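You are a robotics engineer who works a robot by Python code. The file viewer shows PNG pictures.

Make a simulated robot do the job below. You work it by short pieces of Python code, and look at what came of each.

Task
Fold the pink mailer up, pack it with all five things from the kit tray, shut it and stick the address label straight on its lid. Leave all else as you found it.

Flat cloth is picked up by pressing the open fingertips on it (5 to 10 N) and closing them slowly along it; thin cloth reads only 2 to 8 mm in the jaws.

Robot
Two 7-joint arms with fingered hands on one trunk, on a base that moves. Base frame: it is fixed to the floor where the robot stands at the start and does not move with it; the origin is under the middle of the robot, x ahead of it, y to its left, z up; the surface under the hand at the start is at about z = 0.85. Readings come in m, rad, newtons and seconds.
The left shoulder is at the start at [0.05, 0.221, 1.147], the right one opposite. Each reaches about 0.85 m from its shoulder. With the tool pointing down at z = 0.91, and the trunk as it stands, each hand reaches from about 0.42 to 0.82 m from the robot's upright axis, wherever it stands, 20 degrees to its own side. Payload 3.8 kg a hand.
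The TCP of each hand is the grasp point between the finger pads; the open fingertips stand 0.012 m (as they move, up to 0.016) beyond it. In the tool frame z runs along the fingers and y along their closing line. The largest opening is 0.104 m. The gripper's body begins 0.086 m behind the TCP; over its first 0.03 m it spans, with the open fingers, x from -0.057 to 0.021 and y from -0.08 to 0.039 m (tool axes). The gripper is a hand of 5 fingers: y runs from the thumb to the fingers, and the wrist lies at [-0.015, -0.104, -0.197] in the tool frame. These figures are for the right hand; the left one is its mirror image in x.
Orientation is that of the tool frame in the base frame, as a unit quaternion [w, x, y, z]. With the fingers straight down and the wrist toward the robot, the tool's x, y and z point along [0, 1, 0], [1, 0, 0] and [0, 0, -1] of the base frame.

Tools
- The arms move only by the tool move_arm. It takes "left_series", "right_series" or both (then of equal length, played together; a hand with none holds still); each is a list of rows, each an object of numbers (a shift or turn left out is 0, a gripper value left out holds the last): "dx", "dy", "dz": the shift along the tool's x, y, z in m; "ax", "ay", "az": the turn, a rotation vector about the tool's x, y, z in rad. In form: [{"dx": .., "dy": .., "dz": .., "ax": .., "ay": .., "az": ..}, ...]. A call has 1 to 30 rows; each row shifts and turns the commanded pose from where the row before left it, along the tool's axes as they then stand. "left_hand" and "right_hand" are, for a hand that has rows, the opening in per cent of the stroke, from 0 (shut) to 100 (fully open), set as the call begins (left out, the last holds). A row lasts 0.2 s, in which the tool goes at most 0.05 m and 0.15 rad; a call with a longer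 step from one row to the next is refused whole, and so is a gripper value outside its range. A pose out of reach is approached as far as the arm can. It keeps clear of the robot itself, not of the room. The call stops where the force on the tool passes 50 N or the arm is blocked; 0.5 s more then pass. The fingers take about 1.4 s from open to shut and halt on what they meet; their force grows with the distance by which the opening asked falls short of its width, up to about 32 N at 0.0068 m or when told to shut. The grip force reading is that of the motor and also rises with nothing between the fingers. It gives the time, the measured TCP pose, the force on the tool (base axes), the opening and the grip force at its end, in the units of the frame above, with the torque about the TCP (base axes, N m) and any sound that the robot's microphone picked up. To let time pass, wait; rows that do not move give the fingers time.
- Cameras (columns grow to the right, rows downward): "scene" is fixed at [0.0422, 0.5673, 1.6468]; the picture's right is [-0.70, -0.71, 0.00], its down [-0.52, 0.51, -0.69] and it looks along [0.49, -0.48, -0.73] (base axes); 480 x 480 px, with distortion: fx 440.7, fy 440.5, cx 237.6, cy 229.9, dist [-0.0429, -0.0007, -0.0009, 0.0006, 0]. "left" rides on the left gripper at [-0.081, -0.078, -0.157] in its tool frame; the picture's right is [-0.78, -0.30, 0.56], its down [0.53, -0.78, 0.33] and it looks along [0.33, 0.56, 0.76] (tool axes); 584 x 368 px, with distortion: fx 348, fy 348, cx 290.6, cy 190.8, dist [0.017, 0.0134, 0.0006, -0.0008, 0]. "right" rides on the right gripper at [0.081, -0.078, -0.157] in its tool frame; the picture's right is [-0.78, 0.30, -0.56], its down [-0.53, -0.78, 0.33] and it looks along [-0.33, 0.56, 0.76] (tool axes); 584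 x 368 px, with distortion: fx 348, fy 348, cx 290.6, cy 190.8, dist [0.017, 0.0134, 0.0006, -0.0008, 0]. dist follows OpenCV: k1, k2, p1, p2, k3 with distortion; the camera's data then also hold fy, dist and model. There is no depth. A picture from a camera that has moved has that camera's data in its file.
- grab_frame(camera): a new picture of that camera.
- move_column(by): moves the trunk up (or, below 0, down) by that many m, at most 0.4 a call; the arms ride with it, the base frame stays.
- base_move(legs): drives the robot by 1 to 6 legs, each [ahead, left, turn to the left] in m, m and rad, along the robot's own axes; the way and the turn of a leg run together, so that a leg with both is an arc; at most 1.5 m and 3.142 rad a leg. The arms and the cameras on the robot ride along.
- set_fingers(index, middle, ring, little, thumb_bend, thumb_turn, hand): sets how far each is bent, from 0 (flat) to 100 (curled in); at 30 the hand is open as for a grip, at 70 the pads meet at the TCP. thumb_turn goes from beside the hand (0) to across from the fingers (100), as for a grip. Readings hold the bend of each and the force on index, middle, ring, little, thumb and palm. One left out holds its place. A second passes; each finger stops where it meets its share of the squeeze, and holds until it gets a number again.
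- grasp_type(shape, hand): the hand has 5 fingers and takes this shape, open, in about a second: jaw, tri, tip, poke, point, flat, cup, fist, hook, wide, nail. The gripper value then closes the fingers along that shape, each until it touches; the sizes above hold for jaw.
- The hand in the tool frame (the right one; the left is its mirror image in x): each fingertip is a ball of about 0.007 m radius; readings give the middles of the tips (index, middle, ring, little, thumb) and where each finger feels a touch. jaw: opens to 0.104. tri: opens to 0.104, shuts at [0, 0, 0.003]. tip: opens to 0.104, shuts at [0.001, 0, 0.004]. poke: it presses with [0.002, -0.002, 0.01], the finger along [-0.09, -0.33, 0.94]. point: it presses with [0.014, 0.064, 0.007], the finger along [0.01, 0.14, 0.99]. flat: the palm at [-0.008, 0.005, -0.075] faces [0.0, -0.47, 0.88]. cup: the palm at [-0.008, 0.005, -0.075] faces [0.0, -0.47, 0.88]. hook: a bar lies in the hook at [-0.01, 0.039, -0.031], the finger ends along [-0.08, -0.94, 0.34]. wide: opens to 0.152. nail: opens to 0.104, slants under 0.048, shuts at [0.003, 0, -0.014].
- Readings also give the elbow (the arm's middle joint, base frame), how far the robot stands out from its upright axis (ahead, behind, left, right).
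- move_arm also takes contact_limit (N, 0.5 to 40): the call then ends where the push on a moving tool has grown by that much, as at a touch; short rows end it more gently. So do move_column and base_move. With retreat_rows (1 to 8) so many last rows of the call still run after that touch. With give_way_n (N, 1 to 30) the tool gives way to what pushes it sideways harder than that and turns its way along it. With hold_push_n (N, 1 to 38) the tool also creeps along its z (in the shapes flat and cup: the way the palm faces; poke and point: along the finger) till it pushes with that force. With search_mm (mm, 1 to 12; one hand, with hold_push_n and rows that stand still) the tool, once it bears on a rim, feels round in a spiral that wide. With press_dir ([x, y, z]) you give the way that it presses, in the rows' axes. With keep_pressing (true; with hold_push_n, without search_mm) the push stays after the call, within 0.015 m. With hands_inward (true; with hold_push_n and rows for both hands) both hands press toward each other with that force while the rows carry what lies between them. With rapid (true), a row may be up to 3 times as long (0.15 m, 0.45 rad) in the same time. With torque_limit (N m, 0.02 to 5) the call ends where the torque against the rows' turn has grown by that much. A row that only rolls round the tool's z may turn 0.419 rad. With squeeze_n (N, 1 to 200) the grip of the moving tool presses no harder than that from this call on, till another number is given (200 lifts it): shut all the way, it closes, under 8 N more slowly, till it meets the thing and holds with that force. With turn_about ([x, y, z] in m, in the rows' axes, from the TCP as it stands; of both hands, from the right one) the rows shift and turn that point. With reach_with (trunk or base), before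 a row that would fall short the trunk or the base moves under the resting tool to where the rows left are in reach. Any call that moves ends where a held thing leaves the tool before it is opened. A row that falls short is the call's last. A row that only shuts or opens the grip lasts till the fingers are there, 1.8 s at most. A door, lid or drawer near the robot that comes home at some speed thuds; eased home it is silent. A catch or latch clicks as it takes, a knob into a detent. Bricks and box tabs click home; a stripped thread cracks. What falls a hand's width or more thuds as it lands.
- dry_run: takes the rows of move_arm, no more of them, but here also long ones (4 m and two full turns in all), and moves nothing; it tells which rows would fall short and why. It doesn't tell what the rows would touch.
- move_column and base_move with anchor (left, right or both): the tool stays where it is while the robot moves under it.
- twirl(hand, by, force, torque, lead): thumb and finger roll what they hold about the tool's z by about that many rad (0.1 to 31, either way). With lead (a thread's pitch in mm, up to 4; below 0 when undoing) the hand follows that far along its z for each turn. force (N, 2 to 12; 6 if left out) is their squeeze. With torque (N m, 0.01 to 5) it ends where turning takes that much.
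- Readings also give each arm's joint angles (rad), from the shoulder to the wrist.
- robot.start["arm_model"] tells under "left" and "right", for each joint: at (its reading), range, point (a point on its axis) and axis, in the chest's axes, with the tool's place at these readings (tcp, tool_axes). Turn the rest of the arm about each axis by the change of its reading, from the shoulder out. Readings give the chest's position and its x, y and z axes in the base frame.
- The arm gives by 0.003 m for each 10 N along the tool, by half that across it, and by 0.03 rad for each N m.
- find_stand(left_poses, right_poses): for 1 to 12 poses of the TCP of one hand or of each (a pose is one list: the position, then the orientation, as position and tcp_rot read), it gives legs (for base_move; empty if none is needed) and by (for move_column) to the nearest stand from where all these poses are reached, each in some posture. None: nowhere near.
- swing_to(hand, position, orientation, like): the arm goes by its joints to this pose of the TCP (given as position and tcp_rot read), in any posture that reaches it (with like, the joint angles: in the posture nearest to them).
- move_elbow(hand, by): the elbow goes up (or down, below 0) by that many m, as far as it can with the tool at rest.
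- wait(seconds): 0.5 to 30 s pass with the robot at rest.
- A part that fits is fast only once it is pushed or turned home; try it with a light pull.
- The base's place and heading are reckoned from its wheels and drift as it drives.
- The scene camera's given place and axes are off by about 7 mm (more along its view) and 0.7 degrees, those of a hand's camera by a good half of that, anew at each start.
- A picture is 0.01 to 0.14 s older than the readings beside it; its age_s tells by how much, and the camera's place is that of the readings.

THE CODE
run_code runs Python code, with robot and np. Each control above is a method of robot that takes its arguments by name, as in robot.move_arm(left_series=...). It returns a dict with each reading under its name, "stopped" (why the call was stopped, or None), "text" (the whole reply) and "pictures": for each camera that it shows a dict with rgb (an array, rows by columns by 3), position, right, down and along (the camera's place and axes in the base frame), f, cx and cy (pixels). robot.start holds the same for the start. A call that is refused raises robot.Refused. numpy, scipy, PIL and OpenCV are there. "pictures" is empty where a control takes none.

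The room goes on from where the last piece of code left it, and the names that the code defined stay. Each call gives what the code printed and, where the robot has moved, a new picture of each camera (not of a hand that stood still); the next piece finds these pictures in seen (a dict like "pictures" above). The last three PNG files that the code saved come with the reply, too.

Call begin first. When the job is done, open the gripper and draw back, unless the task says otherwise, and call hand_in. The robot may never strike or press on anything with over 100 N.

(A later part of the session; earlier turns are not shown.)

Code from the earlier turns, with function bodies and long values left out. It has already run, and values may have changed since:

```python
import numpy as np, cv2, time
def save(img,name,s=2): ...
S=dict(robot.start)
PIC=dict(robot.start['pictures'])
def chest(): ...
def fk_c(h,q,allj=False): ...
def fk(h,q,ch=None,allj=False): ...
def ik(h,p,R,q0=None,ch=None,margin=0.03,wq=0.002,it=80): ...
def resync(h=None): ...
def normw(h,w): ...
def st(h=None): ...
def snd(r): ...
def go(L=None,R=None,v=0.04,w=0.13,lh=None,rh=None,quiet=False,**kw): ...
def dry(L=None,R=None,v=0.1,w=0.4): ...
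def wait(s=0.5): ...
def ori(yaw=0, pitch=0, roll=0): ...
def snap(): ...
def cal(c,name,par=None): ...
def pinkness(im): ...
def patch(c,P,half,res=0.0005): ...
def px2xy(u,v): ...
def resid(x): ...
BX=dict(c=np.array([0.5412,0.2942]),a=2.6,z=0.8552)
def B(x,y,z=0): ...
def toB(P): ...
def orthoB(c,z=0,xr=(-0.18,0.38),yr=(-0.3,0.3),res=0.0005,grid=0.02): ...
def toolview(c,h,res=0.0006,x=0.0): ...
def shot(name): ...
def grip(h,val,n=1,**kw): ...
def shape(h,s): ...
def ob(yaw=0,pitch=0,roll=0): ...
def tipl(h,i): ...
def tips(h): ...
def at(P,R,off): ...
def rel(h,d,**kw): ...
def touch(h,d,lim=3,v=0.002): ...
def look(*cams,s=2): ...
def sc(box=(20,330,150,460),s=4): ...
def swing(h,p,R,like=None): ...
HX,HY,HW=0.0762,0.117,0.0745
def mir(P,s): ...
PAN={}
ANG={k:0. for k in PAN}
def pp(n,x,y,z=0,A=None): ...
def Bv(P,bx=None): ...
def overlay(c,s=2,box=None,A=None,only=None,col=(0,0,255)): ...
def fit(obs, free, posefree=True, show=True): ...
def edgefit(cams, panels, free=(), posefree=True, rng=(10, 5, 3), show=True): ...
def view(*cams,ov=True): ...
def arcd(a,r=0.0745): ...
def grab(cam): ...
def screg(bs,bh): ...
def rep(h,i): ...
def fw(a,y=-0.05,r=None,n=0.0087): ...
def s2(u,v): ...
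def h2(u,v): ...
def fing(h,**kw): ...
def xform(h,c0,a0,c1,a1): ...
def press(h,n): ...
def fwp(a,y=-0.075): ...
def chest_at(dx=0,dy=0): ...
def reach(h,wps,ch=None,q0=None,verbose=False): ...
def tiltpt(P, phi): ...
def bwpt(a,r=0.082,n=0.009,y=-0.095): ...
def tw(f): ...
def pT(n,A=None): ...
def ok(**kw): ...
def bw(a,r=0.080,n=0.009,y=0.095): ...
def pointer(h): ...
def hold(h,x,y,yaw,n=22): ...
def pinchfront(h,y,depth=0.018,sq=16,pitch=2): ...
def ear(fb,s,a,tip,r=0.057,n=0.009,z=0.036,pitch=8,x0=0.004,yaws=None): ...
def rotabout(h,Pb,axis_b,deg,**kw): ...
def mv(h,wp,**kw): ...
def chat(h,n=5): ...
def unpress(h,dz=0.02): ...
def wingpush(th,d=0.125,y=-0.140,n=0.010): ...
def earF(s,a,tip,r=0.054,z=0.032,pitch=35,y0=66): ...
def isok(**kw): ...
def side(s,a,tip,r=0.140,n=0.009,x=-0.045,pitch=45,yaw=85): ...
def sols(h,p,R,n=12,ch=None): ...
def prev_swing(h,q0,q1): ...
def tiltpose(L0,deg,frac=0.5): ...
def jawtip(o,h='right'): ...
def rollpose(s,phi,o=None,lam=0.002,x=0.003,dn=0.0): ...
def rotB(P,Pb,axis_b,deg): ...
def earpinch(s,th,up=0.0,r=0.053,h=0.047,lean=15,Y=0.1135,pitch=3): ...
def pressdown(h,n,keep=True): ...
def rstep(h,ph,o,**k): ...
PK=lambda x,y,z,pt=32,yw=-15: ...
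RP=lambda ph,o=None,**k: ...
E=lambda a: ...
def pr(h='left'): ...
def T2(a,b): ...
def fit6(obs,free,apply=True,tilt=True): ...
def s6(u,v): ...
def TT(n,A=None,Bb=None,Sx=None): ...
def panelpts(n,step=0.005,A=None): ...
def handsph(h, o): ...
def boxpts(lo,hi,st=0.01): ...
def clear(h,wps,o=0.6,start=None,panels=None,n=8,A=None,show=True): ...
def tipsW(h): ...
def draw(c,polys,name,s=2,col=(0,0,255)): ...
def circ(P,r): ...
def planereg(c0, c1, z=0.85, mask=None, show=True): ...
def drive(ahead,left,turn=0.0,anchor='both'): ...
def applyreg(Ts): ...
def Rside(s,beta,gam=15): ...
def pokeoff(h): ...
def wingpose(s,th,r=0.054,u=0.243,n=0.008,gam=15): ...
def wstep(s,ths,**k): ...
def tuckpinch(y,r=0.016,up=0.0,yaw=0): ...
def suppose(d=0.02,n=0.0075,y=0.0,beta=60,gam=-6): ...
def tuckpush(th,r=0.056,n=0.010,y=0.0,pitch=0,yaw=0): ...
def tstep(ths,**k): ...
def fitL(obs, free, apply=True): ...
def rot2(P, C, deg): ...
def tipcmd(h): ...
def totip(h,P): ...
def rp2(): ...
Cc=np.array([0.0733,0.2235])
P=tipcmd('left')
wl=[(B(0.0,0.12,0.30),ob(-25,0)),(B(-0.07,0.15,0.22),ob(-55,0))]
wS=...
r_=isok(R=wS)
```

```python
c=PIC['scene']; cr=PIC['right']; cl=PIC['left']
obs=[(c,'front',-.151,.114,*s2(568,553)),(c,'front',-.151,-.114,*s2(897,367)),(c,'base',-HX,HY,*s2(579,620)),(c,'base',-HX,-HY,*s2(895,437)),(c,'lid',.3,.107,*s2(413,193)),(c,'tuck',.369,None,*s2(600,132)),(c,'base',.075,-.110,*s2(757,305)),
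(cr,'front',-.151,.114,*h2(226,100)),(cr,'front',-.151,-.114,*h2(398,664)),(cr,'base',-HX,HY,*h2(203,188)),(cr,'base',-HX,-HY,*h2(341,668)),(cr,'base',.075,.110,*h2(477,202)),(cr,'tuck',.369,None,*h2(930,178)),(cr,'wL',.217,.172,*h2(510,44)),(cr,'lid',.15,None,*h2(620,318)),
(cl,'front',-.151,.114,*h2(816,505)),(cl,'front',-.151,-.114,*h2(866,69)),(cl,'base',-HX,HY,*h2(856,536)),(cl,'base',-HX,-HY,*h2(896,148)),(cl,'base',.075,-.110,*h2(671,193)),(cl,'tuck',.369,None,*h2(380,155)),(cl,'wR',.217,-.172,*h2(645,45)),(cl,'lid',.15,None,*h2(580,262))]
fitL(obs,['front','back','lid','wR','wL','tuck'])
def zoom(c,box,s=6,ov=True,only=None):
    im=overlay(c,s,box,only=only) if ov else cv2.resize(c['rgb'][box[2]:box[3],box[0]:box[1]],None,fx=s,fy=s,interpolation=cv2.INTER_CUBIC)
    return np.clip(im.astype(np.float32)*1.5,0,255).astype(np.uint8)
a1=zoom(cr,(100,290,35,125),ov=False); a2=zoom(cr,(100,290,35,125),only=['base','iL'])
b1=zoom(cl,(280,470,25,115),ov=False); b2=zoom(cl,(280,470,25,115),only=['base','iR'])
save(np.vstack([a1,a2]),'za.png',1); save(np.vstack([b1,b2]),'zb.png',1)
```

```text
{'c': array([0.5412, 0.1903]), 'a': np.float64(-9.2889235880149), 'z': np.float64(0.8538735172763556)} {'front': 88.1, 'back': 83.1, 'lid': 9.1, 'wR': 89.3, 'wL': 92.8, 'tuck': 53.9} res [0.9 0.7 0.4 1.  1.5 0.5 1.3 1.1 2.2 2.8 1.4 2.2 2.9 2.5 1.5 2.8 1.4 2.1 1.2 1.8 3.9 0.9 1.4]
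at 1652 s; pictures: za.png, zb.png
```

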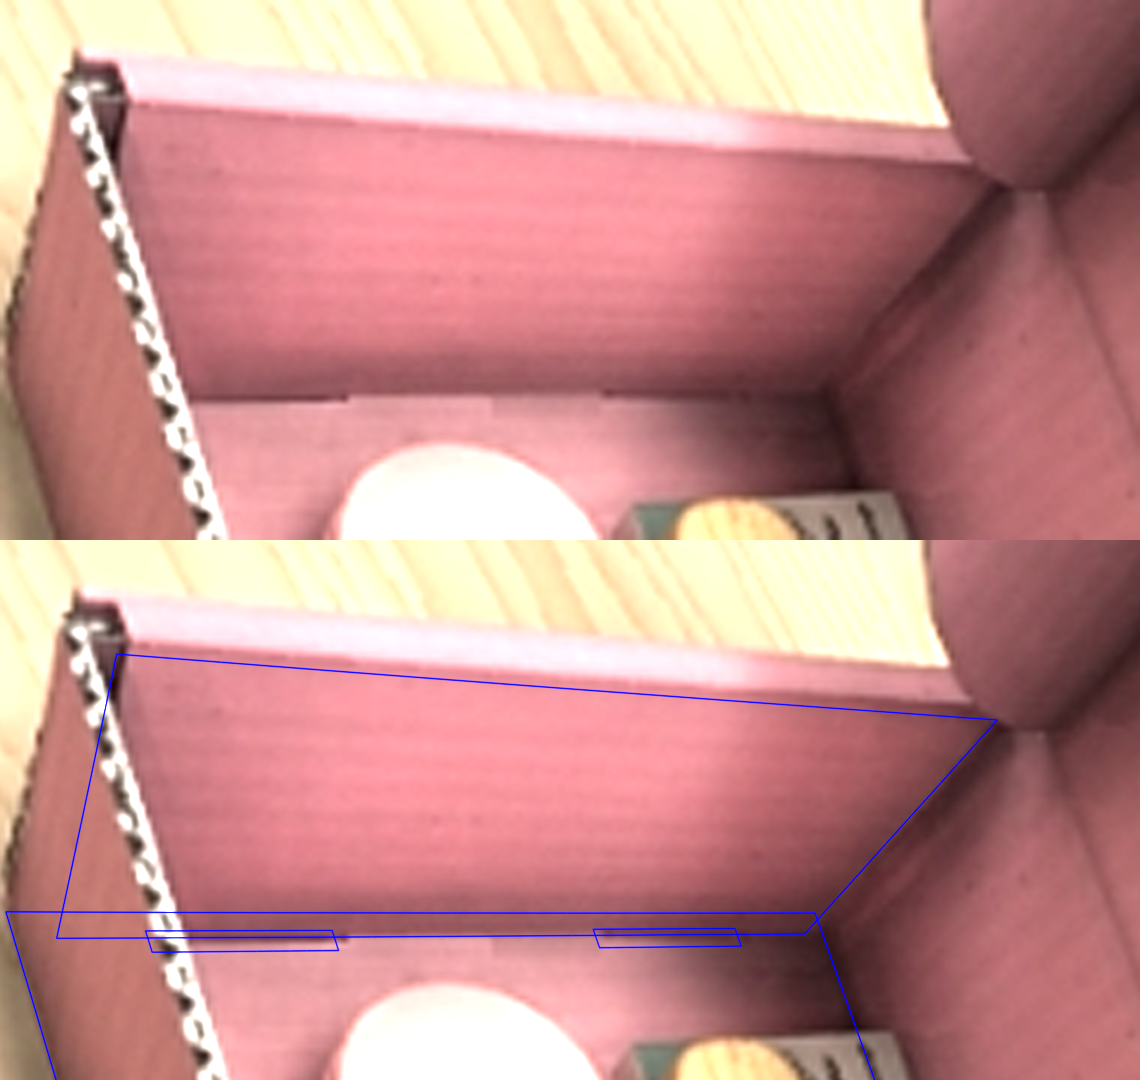

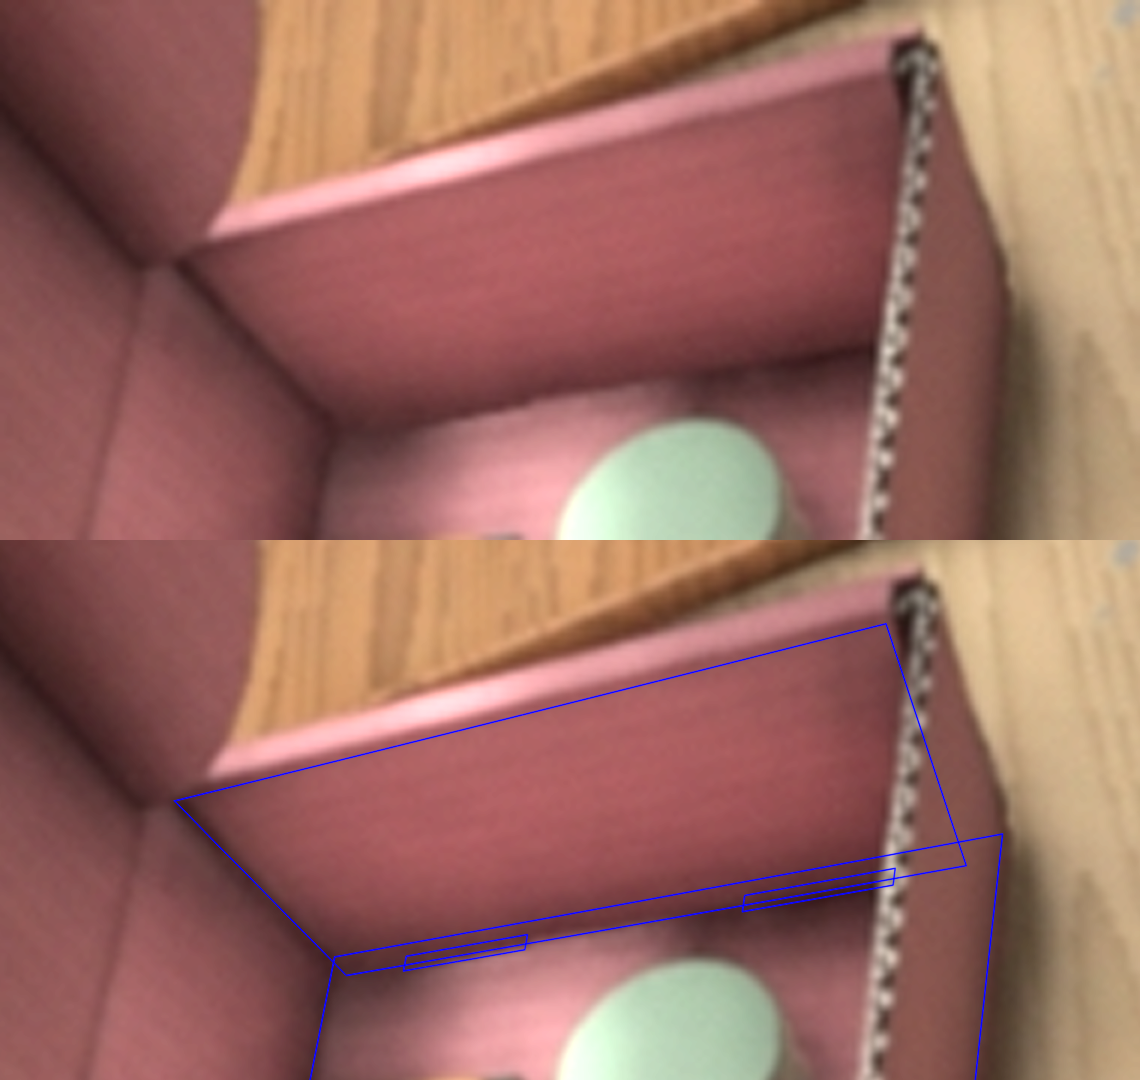

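```python
shape('left','jaw'); grip('left',60,3); wait(0.5); THL=tipl('left',4); FL=np.array(S['left_fingertips']); print(FL)
def thumbpose(al,th,r,pitch,y=-0.086,n=0.010):
    A=dict(ANG); A['lid']=180-al-ANG['back']; A['tuck']=th
    return at(B(*pp('tuck',0.300+r,y,-n,A)),ob(0,pitch),THL),A
def backstop(gap=0.001,y=-0.105,z=0.052):
    P=pp('back',HX+z,y,-0.010-gap); return at(B(*P),Rside(-1,-25,35),pokeoff('right'))
PLAN=[(88,45,0.056,15),(88,70,0.055,20),(85,86,0.053,24),(72,88,0.051,28),(60,89,0.05,30),(48,90,0.048,32),(38,92,0.046,34),(32,97,0.045,35),(26,99,0.044,35),(20,99,0.044,35)]
for al,th,r,pi_ in PLAN:
    (p_,R_),A=thumbpose(al,th,r,pi_); F=toB(p_+FL[:3]@R_.T); Rl,tl=pT('lid',A); d=((F-tl)@Rl)
    print(al,th,'thumb',toB(p_+R_@THL).round(3),'finger u,n',d[1,[0,2]].round(3),'tip',pp('tuck',0.369,0,-0.003,A).round(3))
print('front top inner',pp('front',-.151,0))
wl=[(B(-0.03,0.05,0.30),ob(-20,10)),(B(0.03,-0.086,0.33),ob(0,15))]
print(isok(L=wl+[thumbpose(*x)[0] for x in PLAN]))
wr=[(B(-0.04,-0.18,0.17),ob(55,5)),(B(0.06,-0.19,0.11),Rside(-1,-10,45)),backstop(0.02,-0.13),backstop(0.012),backstop()]
print(isok(R=wr)); clear('right',wr[:3],0.0); clear('left',wl,0.6)
```

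```text
[[-0.0058  0.0381  0.0041]
 [ 0.0114  0.0377  0.0042]
 [ 0.0268  0.0384  0.0003]
 [ 0.0432  0.0408 -0.0118]
 [-0.0007 -0.0393  0.0026]]
88 45 thumb [ 0.046 -0.086  0.269] finger u,n [ 0.362 -0.043] tip [0.031 0.    0.272]
88 70 thumb [ 0.031 -0.086  0.25 ] finger u,n [ 0.35  -0.025] tip [0.015 0.    0.247]
85 86 thumb [ 0.019 -0.086  0.232] finger u,n [ 0.337 -0.021] tip [0.003 0.    0.224]
72 88 thumb [-0.013 -0.086  0.211] finger u,n [ 0.324 -0.025] tip [-0.028  0.     0.2  ]
60 89 thumb [-0.038 -0.086  0.188] finger u,n [ 0.309 -0.027] tip [-0.052  0.     0.172]
48 90 thumb [-0.058 -0.086  0.16 ] finger u,n [ 0.295 -0.028] tip [-0.069  0.     0.141]
38 92 thumb [-0.068 -0.086  0.134] finger u,n [ 0.283 -0.026] tip [-0.076  0.     0.112]
32 97 thumb [-0.07  -0.086  0.116] finger u,n [ 0.273 -0.024] tip [-0.074  0.     0.091]
26 99 thumb [-0.072 -0.086  0.1  ] finger u,n [ 0.264 -0.022] tip [-0.073  0.     0.074]
20 99 thumb [-0.074 -0.086  0.083] finger u,n [ 0.258 -0.017] tip [-0.072  0.     0.057]
front top inner [-0.0786  0.      0.0748]
ok
ok
  leg 0 clear 14 mm ('wR', 'fing', np.float64(0.25))
  leg 1 clear 39 mm ('wR', 'fing', np.float64(0.25))
  leg 2 clear 22 mm ('back', 'thumb', np.float64(1.0))
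  leg 0 clear 16 mm ('tuck', 'fing', np.float64(0.625))
  leg 1 clear 37 mm ('tuck', 'fing', np.float64(0.125))
at 1656 s; pictures: scene, left
```

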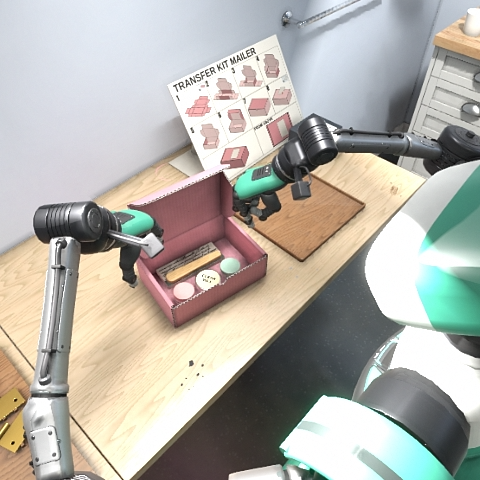

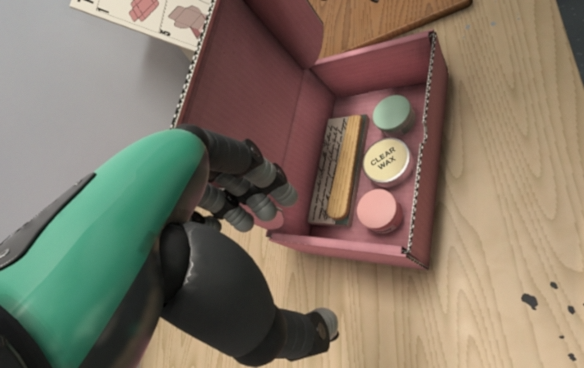

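```python
import inspect
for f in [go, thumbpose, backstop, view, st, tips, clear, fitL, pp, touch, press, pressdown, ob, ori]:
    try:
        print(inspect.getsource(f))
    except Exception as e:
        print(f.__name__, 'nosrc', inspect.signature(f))
print(PLAN); print(BX, ANG)
st()
```

```text
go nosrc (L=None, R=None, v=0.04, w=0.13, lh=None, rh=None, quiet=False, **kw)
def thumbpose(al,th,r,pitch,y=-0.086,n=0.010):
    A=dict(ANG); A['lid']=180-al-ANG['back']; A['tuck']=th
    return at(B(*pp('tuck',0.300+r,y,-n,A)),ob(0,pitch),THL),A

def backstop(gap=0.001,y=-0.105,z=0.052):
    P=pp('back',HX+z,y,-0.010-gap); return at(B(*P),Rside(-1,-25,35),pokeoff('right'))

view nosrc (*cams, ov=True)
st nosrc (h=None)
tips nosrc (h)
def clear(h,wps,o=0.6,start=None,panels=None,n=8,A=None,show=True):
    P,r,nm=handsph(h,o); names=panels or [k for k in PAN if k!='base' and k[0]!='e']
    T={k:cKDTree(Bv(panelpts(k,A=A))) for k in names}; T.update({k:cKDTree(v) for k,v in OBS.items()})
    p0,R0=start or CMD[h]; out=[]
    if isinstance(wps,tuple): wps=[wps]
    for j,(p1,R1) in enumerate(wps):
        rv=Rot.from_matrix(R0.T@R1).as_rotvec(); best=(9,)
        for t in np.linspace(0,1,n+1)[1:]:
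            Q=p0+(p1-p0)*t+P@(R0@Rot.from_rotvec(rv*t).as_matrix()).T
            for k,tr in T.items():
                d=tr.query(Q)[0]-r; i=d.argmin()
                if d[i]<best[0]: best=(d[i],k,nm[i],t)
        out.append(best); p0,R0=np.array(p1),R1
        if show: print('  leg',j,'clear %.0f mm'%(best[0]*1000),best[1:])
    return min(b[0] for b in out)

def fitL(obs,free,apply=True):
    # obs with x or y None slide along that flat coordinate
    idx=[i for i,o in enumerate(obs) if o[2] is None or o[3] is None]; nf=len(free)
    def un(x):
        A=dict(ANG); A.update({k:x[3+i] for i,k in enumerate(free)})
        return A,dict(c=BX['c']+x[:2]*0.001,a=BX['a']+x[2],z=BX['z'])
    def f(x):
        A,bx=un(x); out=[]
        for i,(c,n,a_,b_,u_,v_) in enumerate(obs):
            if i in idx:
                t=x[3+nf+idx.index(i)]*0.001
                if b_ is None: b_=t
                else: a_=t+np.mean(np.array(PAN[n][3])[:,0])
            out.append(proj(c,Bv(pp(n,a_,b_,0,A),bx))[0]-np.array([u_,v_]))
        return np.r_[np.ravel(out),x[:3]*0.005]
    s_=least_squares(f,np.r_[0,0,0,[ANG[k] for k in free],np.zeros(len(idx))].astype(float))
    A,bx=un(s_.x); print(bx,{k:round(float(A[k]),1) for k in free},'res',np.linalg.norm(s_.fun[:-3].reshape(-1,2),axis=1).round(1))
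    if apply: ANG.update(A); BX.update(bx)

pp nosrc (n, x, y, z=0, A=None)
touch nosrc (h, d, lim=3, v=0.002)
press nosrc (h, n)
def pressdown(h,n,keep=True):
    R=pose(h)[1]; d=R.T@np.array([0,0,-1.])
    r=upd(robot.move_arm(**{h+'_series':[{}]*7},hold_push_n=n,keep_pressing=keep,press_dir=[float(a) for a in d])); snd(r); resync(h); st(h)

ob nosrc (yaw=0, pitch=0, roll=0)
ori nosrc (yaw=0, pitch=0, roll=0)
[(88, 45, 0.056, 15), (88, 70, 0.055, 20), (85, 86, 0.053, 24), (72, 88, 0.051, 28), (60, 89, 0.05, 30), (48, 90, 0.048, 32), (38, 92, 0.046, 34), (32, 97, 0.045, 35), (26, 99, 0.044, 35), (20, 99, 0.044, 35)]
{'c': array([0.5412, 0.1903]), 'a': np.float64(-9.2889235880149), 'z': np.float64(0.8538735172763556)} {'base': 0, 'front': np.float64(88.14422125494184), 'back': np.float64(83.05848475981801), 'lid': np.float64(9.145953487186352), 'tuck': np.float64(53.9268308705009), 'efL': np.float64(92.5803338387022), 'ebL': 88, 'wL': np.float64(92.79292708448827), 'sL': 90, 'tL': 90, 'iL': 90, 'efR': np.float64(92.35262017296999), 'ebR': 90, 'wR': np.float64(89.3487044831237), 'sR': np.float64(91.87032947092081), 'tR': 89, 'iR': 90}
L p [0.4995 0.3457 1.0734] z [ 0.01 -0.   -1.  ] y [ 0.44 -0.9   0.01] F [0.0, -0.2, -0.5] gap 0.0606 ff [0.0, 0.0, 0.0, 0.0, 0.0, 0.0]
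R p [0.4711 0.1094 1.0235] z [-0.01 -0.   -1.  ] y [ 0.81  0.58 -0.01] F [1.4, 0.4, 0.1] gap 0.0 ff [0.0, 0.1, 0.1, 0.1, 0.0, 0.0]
at 1656 s; pictures: none, as the robot has not moved
```

```python
view('scene','left','right')
print([ (toB(p).round(3)) for p,R in wr]); print([ (toB(p).round(3)) for p,R in wl])
for k,v in PAN.items(): print(k,v)
```

```text
[array([-0.04, -0.18,  0.17]), array([ 0.06, -0.19,  0.11]), array([ 0.114, -0.134,  0.047]), array([ 0.106, -0.109,  0.048]), array([ 0.095, -0.109,  0.05 ])]
[array([-0.03,  0.05,  0.3 ]), array([ 0.03 , -0.086,  0.33 ])]
base (None, None, None, [(-0.0762, -0.117), (-0.0762, 0.117), (0.0762, 0.117), (0.0762, -0.117)])
front ('base', (-0.0762, 0), (0, 1), [(-0.0762, -0.114), (-0.151, -0.114), (-0.151, -0.011), (-0.141, 0), (-0.151, 0.011), (-0.151, 0.114), (-0.0762, 0.114)])
back ('base', (0.0762, 0), (0, -1), [(0.0762, -0.114), (0.15, -0.114), (0.15, 0.114), (0.0762, 0.114)])
lid ('back', (0.15, 0), (0, -1), [(0.15, -0.107), (0.3, -0.107), (0.3, 0.107), (0.15, 0.107)])
tuck ('lid', (0.3, 0), (0, -1), [(0.3, -0.102), (0.35, -0.102), (0.364, -0.095), (0.369, -0.082), (0.369, 0.082), (0.364, 0.095), (0.35, 0.102), (0.3, 0.102)])
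efL ('front', (0, 0.113), (1, 0), [(-0.079, 0.113), (-0.149, 0.113), (-0.146, 0.16), (-0.132, 0.186), (-0.083, 0.186), (-0.079, 0.182)])
ebL ('back', (0, 0.113), (1, 0), [(0.079, 0.113), (0.149, 0.113), (0.146, 0.16), (0.133, 0.186), (0.083, 0.186), (0.079, 0.182)])
wL ('lid', (0, 0.107), (1, 0), [(0.152, 0.107), (0.157, 0.122), (0.172, 0.142), (0.217, 0.172), (0.27, 0.172), (0.292, 0.11), (0.297, 0.107)])
sL ('base', (0, 0.117), (1, 0), [(-0.0775, 0.117), (-0.0775, 0.192), (0.0775, 0.192), (0.0775, 0.117)])
tL ('sL', (0, 0.192), (1, 0), [(-0.074, 0.192), (-0.074, 0.198), (0.074, 0.198), (0.074, 0.192)])
iL ('tL', (0, 0.198), (1, 0), [(-0.074, 0.198), (-0.0705, 0.271), (0.0705, 0.271), (0.074, 0.198)])
efR ('front', (0, -0.113), (-1, 0), [(-0.079, -0.113), (-0.149, -0.113), (-0.146, -0.16), (-0.132, -0.186), (-0.083, -0.186), (-0.079, -0.182)])
ebR ('back', (0, -0.113), (-1, 0), [(0.079, -0.113), (0.149, -0.113), (0.146, -0.16), (0.133, -0.186), (0.083, -0.186), (0.079, -0.182)])
wR ('lid', (0, -0.107), (-1, 0), [(0.152, -0.107), (0.157, -0.122), (0.172, -0.142), (0.217, -0.172), (0.27, -0.172), (0.292, -0.11), (0.297, -0.107)])
sR ('base', (0, -0.117), (-1, 0), [(-0.0775, -0.117), (-0.0775, -0.192), (0.0775, -0.192), (0.0775, -0.117)])
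tR ('sR', (0, -0.192), (-1, 0), [(-0.074, -0.192), (-0.074, -0.198), (0.074, -0.198), (0.074, -0.192)])
iR ('tR', (0, -0.198), (-1, 0), [(-0.074, -0.198), (-0.0705, -0.271), (0.0705, -0.271), (0.074, -0.198)])
at 1656 s; pictures: scene.png, left.png, right.png
```

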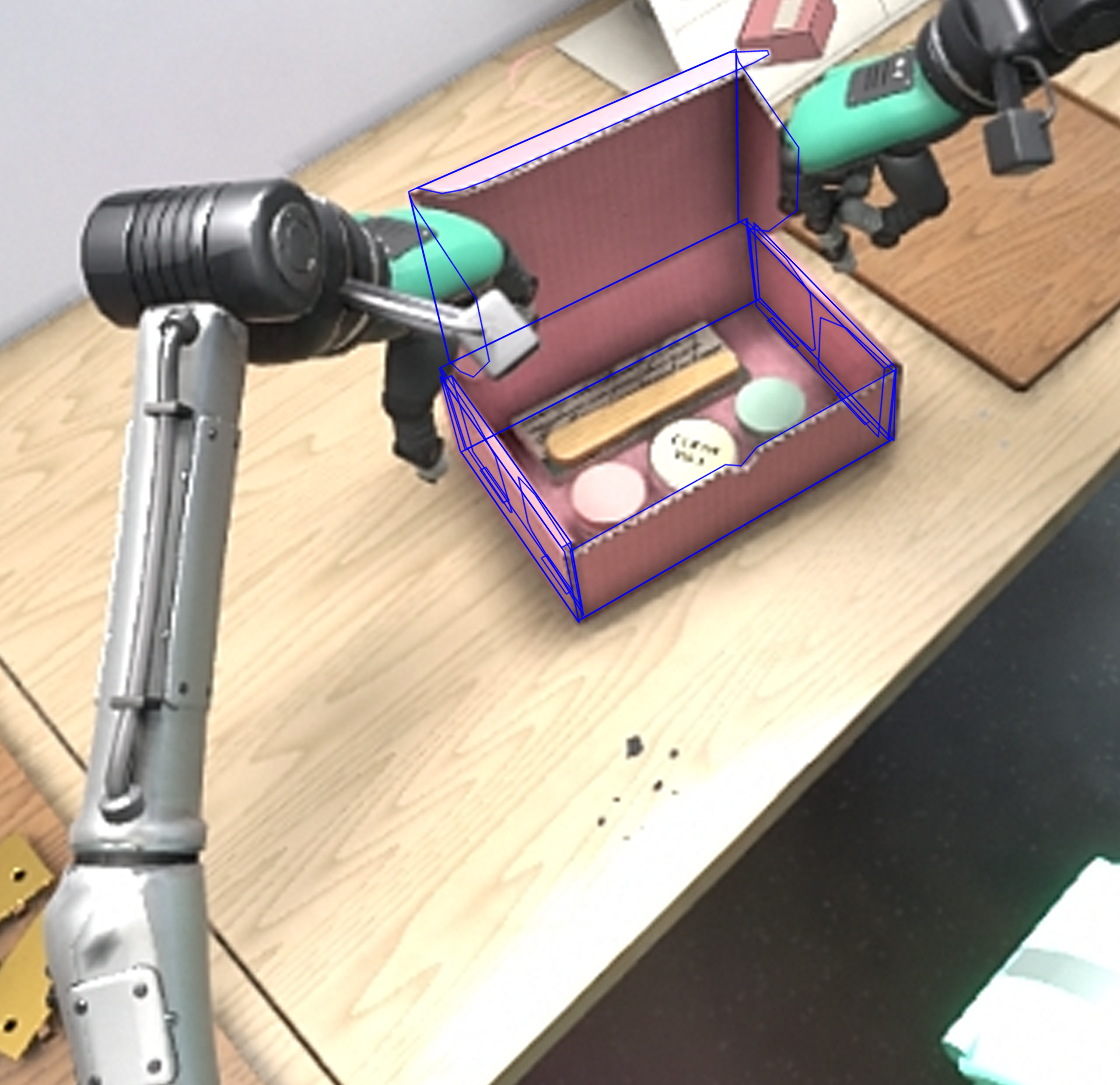

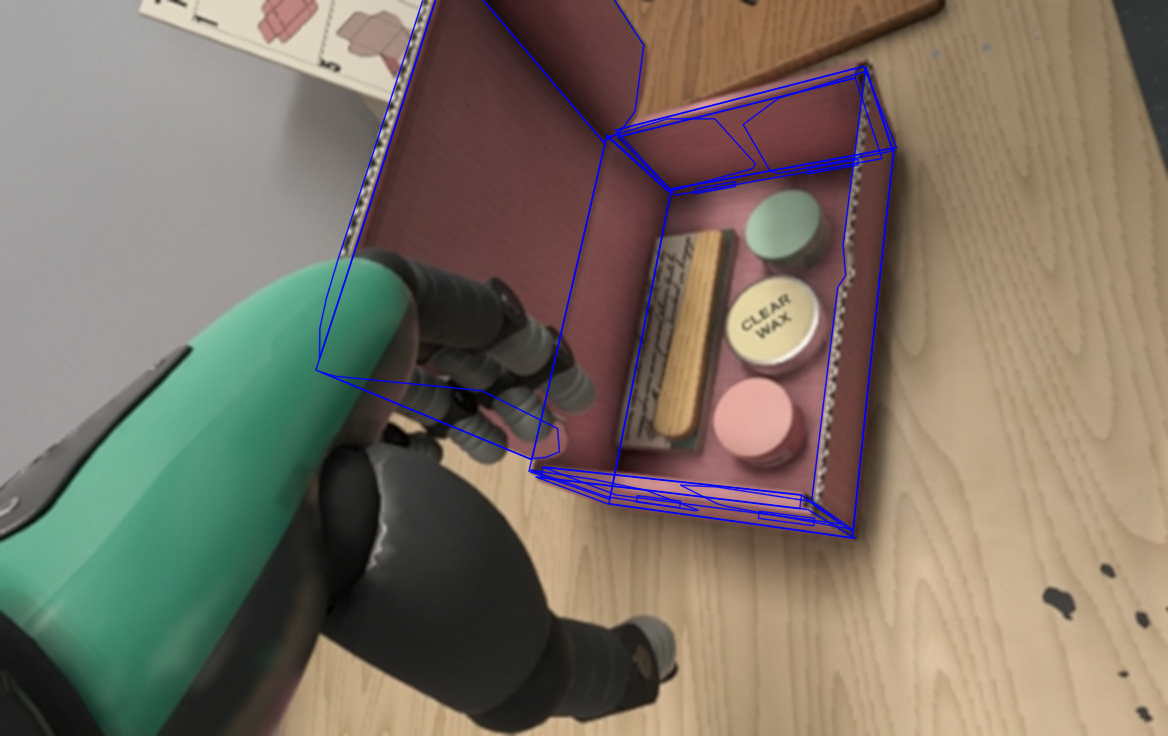

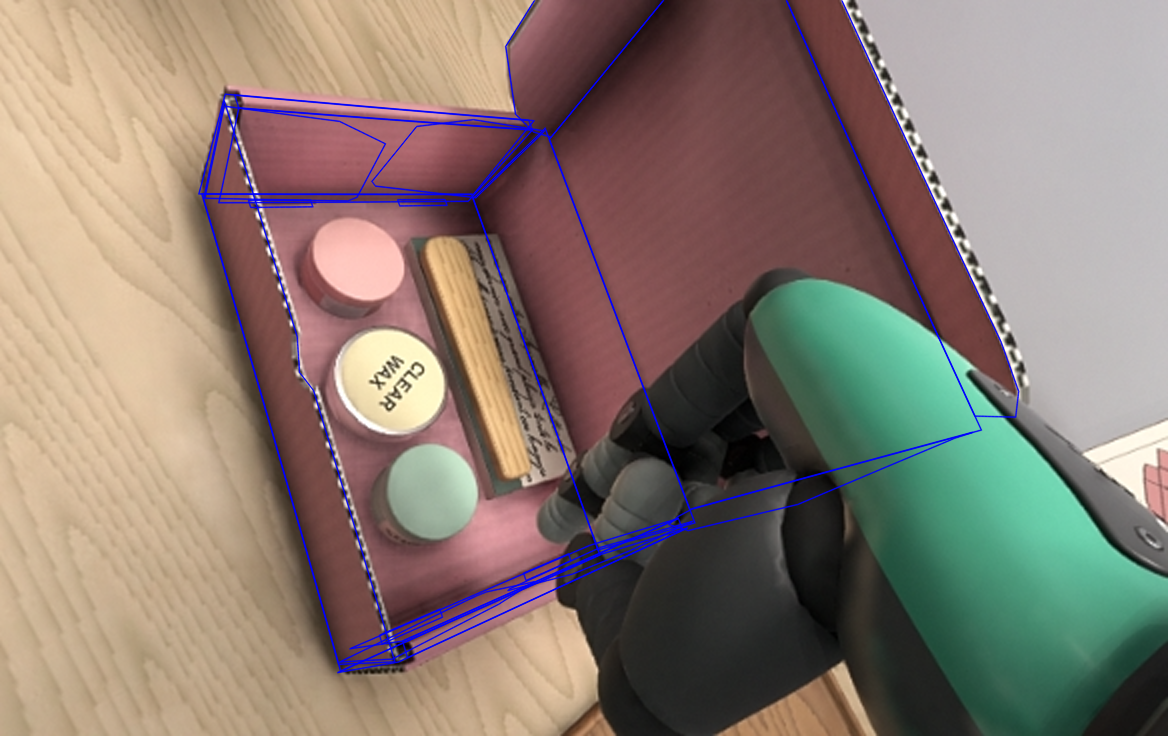

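```python
print(isok(R=wr)); print(isok(L=wl))
clear('right',wr[:4],0.0)
go(R=wr[:4],v=0.03)
tips('right')
view('scene','right')
```

```text
ok
ok
  leg 0 clear 14 mm ('wR', 'fing', np.float64(0.25))
  leg 1 clear 39 mm ('wR', 'fing', np.float64(0.25))
  leg 2 clear 22 mm ('back', 'thumb', np.float64(1.0))
  leg 3 clear 5 mm ('back', 'thumb', np.float64(1.0))
 err [-1.5  0.8 -2.1] 0.4 deg | R p [0.6269 0.0666 0.9   ] z [-0.22  0.79 -0.57] y [ 0.96  0.27 -0.01] F [-0.7, 0.3, 0.1] gap 0.0 ff [0.0, 0.0, 0.1, 0.0, 0.0, 0.0]
at 1660 s; pictures: scene, right, scene.png, right.png
```

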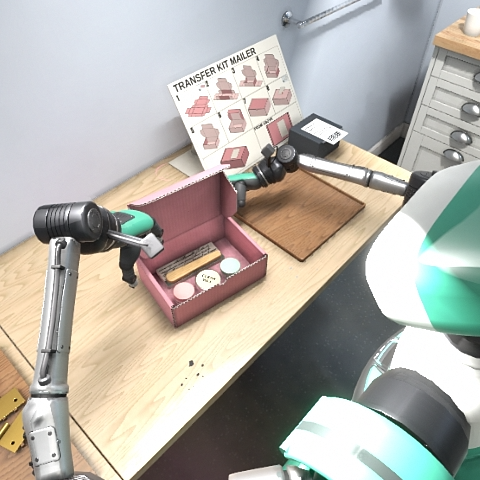

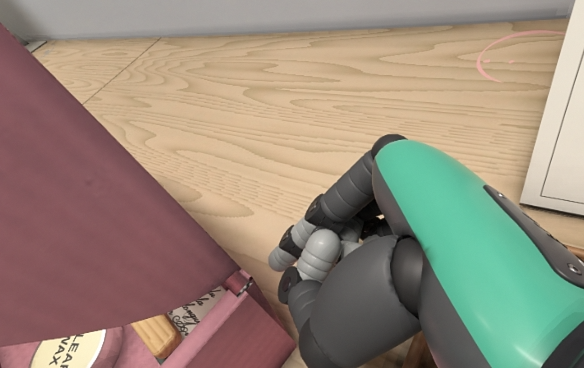

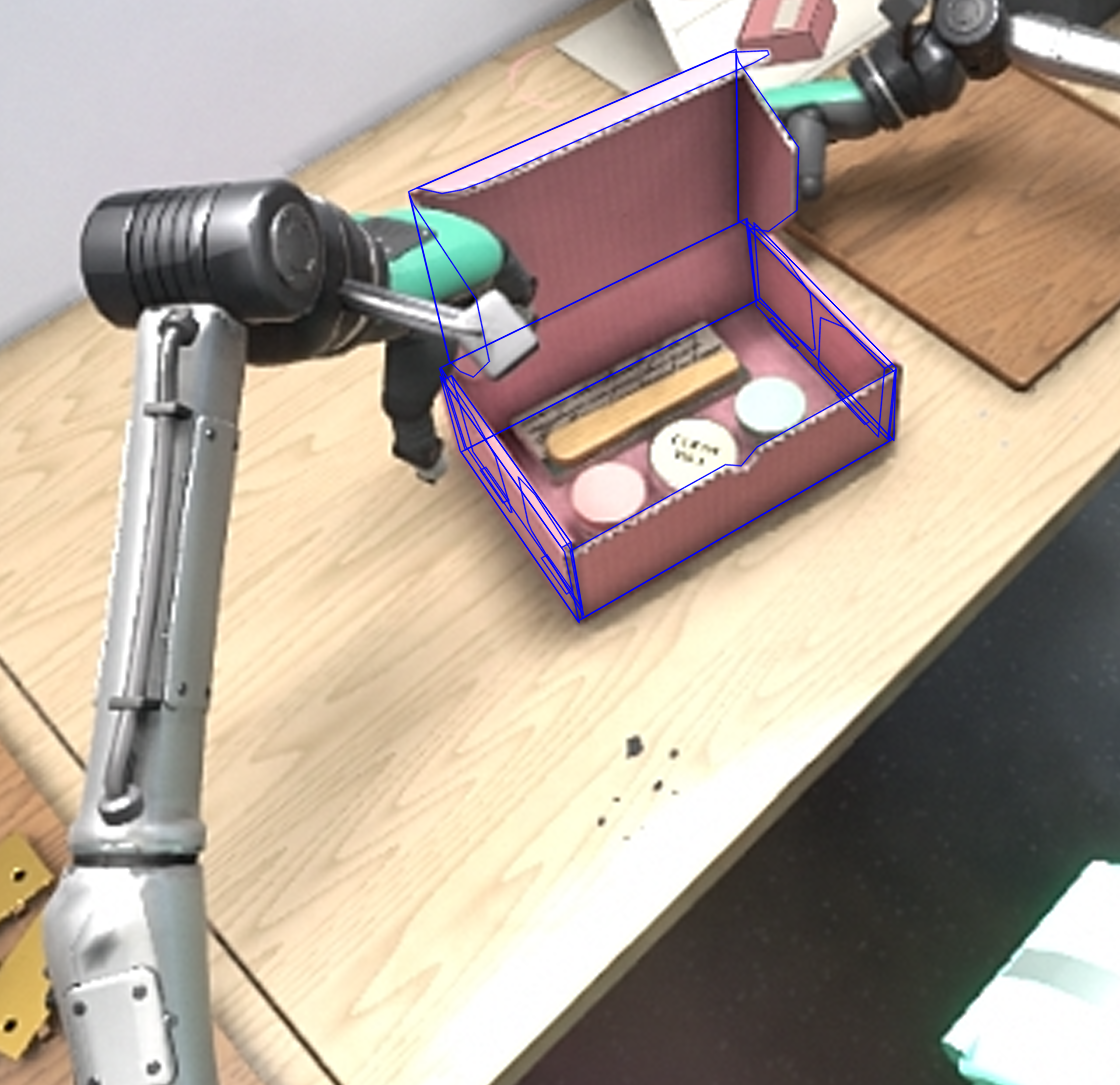

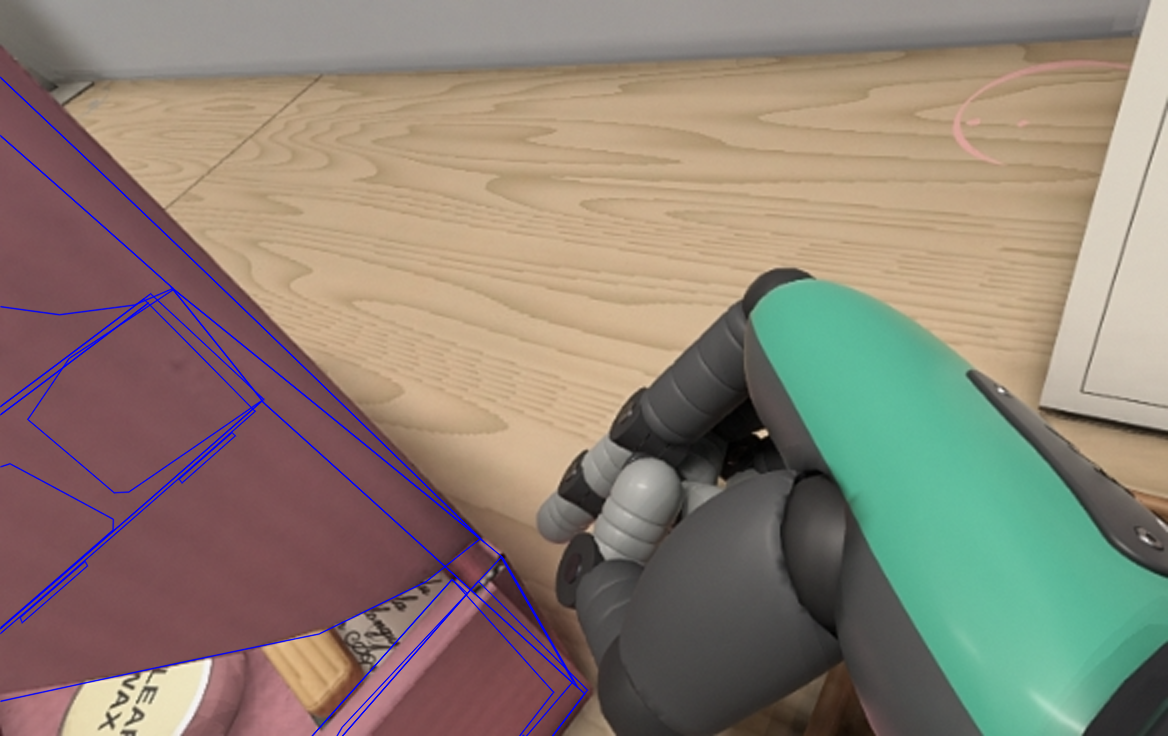

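```python
go(R=wr[4],v=0.004)
print(tips('right'))
p0,A0=thumbpose(*PLAN[0])
print(toB(p0[0]).round(4), S.keys() if hasattr(S,'keys') else None)
clear('left',wl+[p0],0.6)
```

```text
err [-0.9  0.6 -2.3] 0.3 deg | R p [0.6167 0.0682 0.9011] z [-0.22  0.79 -0.58] y [ 0.96  0.27 -0.  ] F [-0.5, 0.5, 1.0] gap 0.0 ff [0.0, 0.0, 0.1, 0.0, 0.0, 0.0]
[[ 0.0931 -0.1048  0.0472]
 [ 0.1094 -0.1488  0.067 ]
 [ 0.113  -0.1656  0.0597]
 [ 0.1162 -0.1774  0.0529]
 [ 0.1047 -0.1371  0.0761]]
[ 0.083  -0.0853  0.2814] dict_keys(['stopped', 'text', 'time', 'left_position', 'left_tcp_rot', 'left_wrist_force', 'left_moment', 'left_finger_gap', 'left_finger_force', 'left_shape', 'left_bend', 'left_finger forces', 'left_fingertips', 'left_joint angles', 'left_elbow', 'right_position', 'right_tcp_rot', 'right_wrist_force', 'right_moment', 'right_finger_gap', 'right_finger_force', 'right_shape', 'right_bend', 'right_finger forces', 'right_fingertips', 'right_joint angles', 'right_elbow', 'trunk travel left (down, up)', 'robot x, y, heading', 'stands out', 'chest position', 'chest axes', 'pictures', 'arm_model', "right joints allow a turn about the tool's z of", "left joints allow a turn about the tool's z of", 'left_mean force', 'right_mean force', 'left hand out of reach, approached as far as the arm can', 'left_touch', 'stopped in row 11 (left hand)', 'right_touch', 'stopped in row 10 (right hand)', 'stopped in row 9 (left hand)', 'left_still pressing with', 'stopped in row 7 (right hand)', 'stopped in row 8 (right hand)', 'stopped in row 4 (right hand)', 'stopped in row 5 (right hand)', 'stopped in row 10 (left hand)', 'stopped in row 12 (left hand)', 'stopped in row 12 (right hand)', 'stopped in row 8 (left hand)', 'stopped in row 6 (left hand)', 'stopped in row 9 (right hand)', 'right_still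 pressing with', 'stopped in row 7 (left hand)', 'right hand out of reach, approached as far as the arm can', 'stopped in row 3 (right hand)', 'stopped in row 5 (left hand)', 'heard', 'stopped in row 6 (right hand)', 'stopped in row 11 (right hand)'])
  leg 0 clear 16 mm ('tuck', 'fing', np.float64(0.625))
  leg 1 clear 37 mm ('tuck', 'fing', np.float64(0.125))
  leg 2 clear 10 mm ('tuck', 'thumb', np.float64(1.0))
at 1661 s; pictures: scene, right
```

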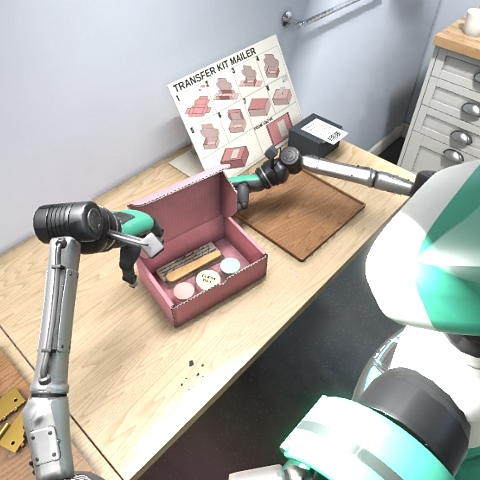

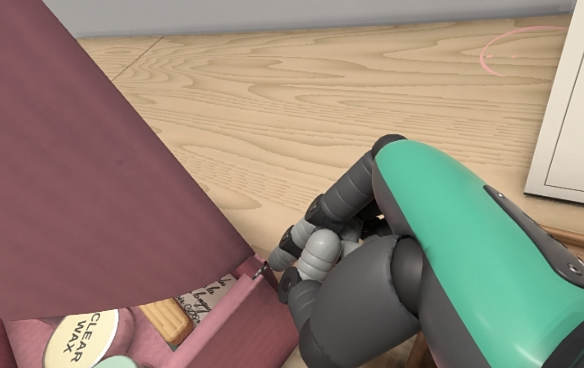

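```python
print(THL, tipl('left',4), tipl('left',0))
go(L=wl,v=0.04)
print(tips('left'))
view('scene','left')
```

```text
[-0.0007 -0.0393  0.0026] [-0.0007 -0.0393  0.0026] [-0.0058  0.0381  0.0041]
 err [-0.4 -1.6 -1.2] 0.3 deg | L p [0.5566 0.099  1.1827] z [ 0.26 -0.04 -0.97] y [ 0.95 -0.15  0.26] F [1.2, 0.1, -0.5] gap 0.0607 ff [0.1, 0.1, 0.0, 0.1, 0.0, 0.1]
[[ 0.0678 -0.0933  0.3348]
 [ 0.0674 -0.0761  0.3346]
 [ 0.067  -0.0607  0.3386]
 [ 0.0661 -0.0443  0.3509]
 [-0.0074 -0.0884  0.3161]]
at 1664 s; pictures: scene, left, scene.png, left.png
```

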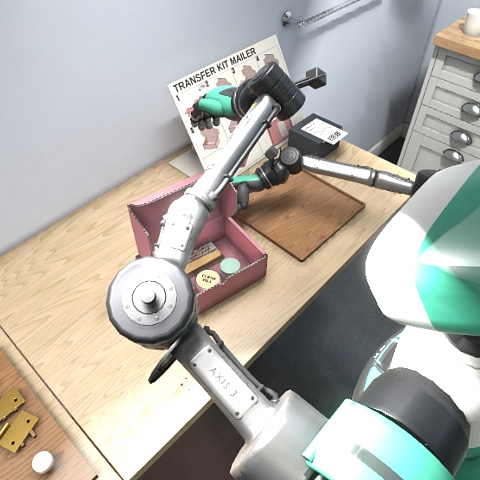

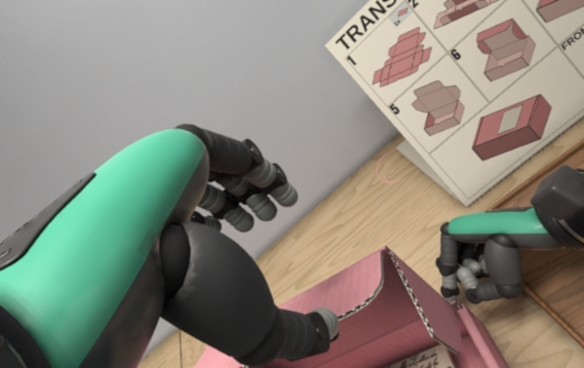

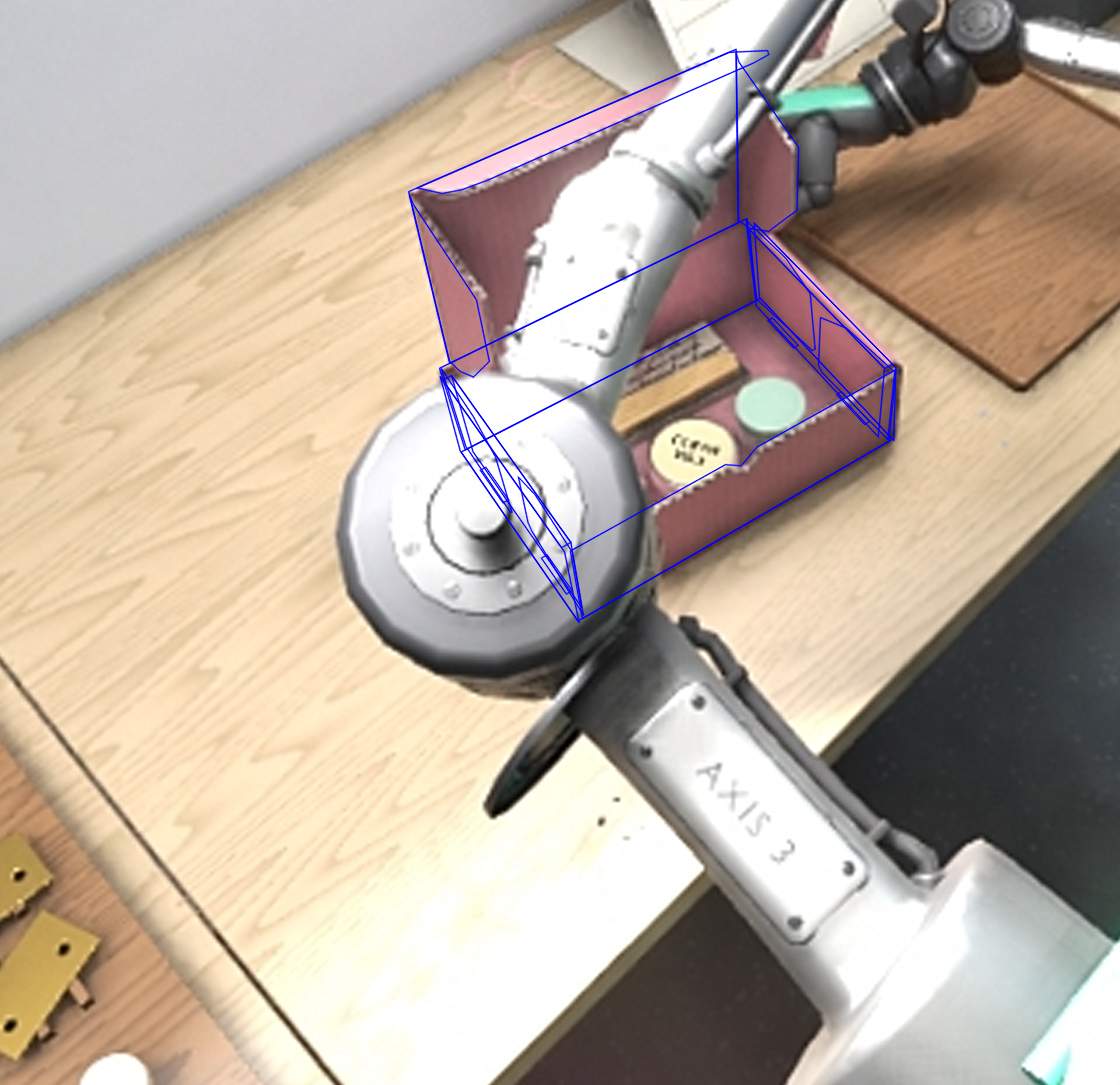

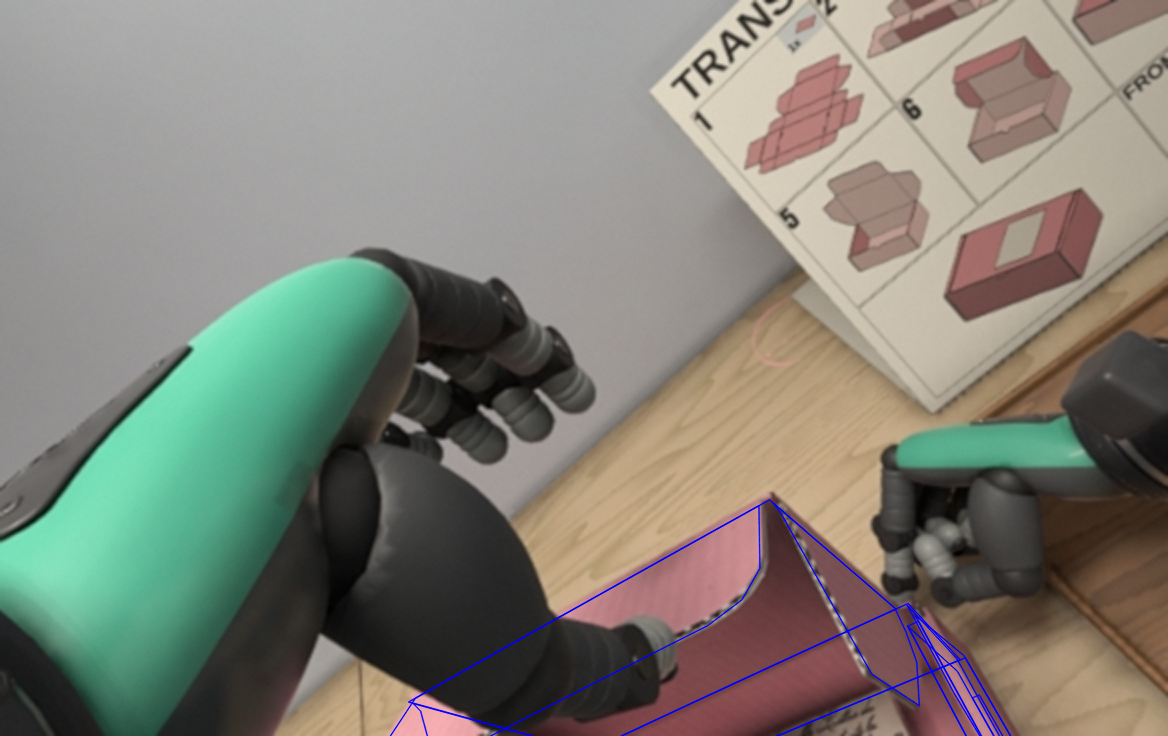

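```python
def step(i=None,args=None,v=0.008,**kw):
    a=PLAN[i] if args is None else args
    p,A=thumbpose(*a)
    go(L=p,v=v,w=0.06,quiet=True,**kw)
    print(a,'stop',S['stopped'],'LF',np.round(S['left_wrist_force'],1),'ff',np.round(S['left_finger forces'],1),'RF',np.round(S['right_wrist_force'],1),'rff',np.round(S['right_finger forces'],1)[:2],'thumb',np.array(tips('left'))[4].round(4), S.get('heard') if 'heard' in S['text'] else '')
    return A
print(S['left_finger forces'])
A=step(0,v=0.02); A=step(1); A=step(2)
ANG0=dict(ANG); ANG.update(A)
view('scene','left','right')
```

```text
[0.1, 0.1, 0.0, 0.1, 0.0, 0.1]
(88, 45, 0.056, 15) stop None LF [0.1 0.5 0.1] ff [0.1 0.  0.  0.  0.  0.1] RF [0.1 0.1 1. ] rff [0. 0.] thumb [ 0.0449 -0.0881  0.2674] 
(88, 70, 0.055, 20) stop None LF [-0.3  0.   0.6] ff [0.  0.1 0.  0.  1.2 0.1] RF [-0.1 -0.1  0.1] rff [0. 0.] thumb [ 0.0326 -0.0881  0.2474] 
(85, 86, 0.053, 24) stop None LF [ 0.1 -0.5  3.4] ff [0.  0.1 0.1 0.  3.8 0. ] RF [ 0.2 -1.  -0.4] rff [0. 0.] thumb [ 0.0189 -0.0874  0.2312]
at 1667 s; pictures: scene, left, scene.png, left.png, right.png
```

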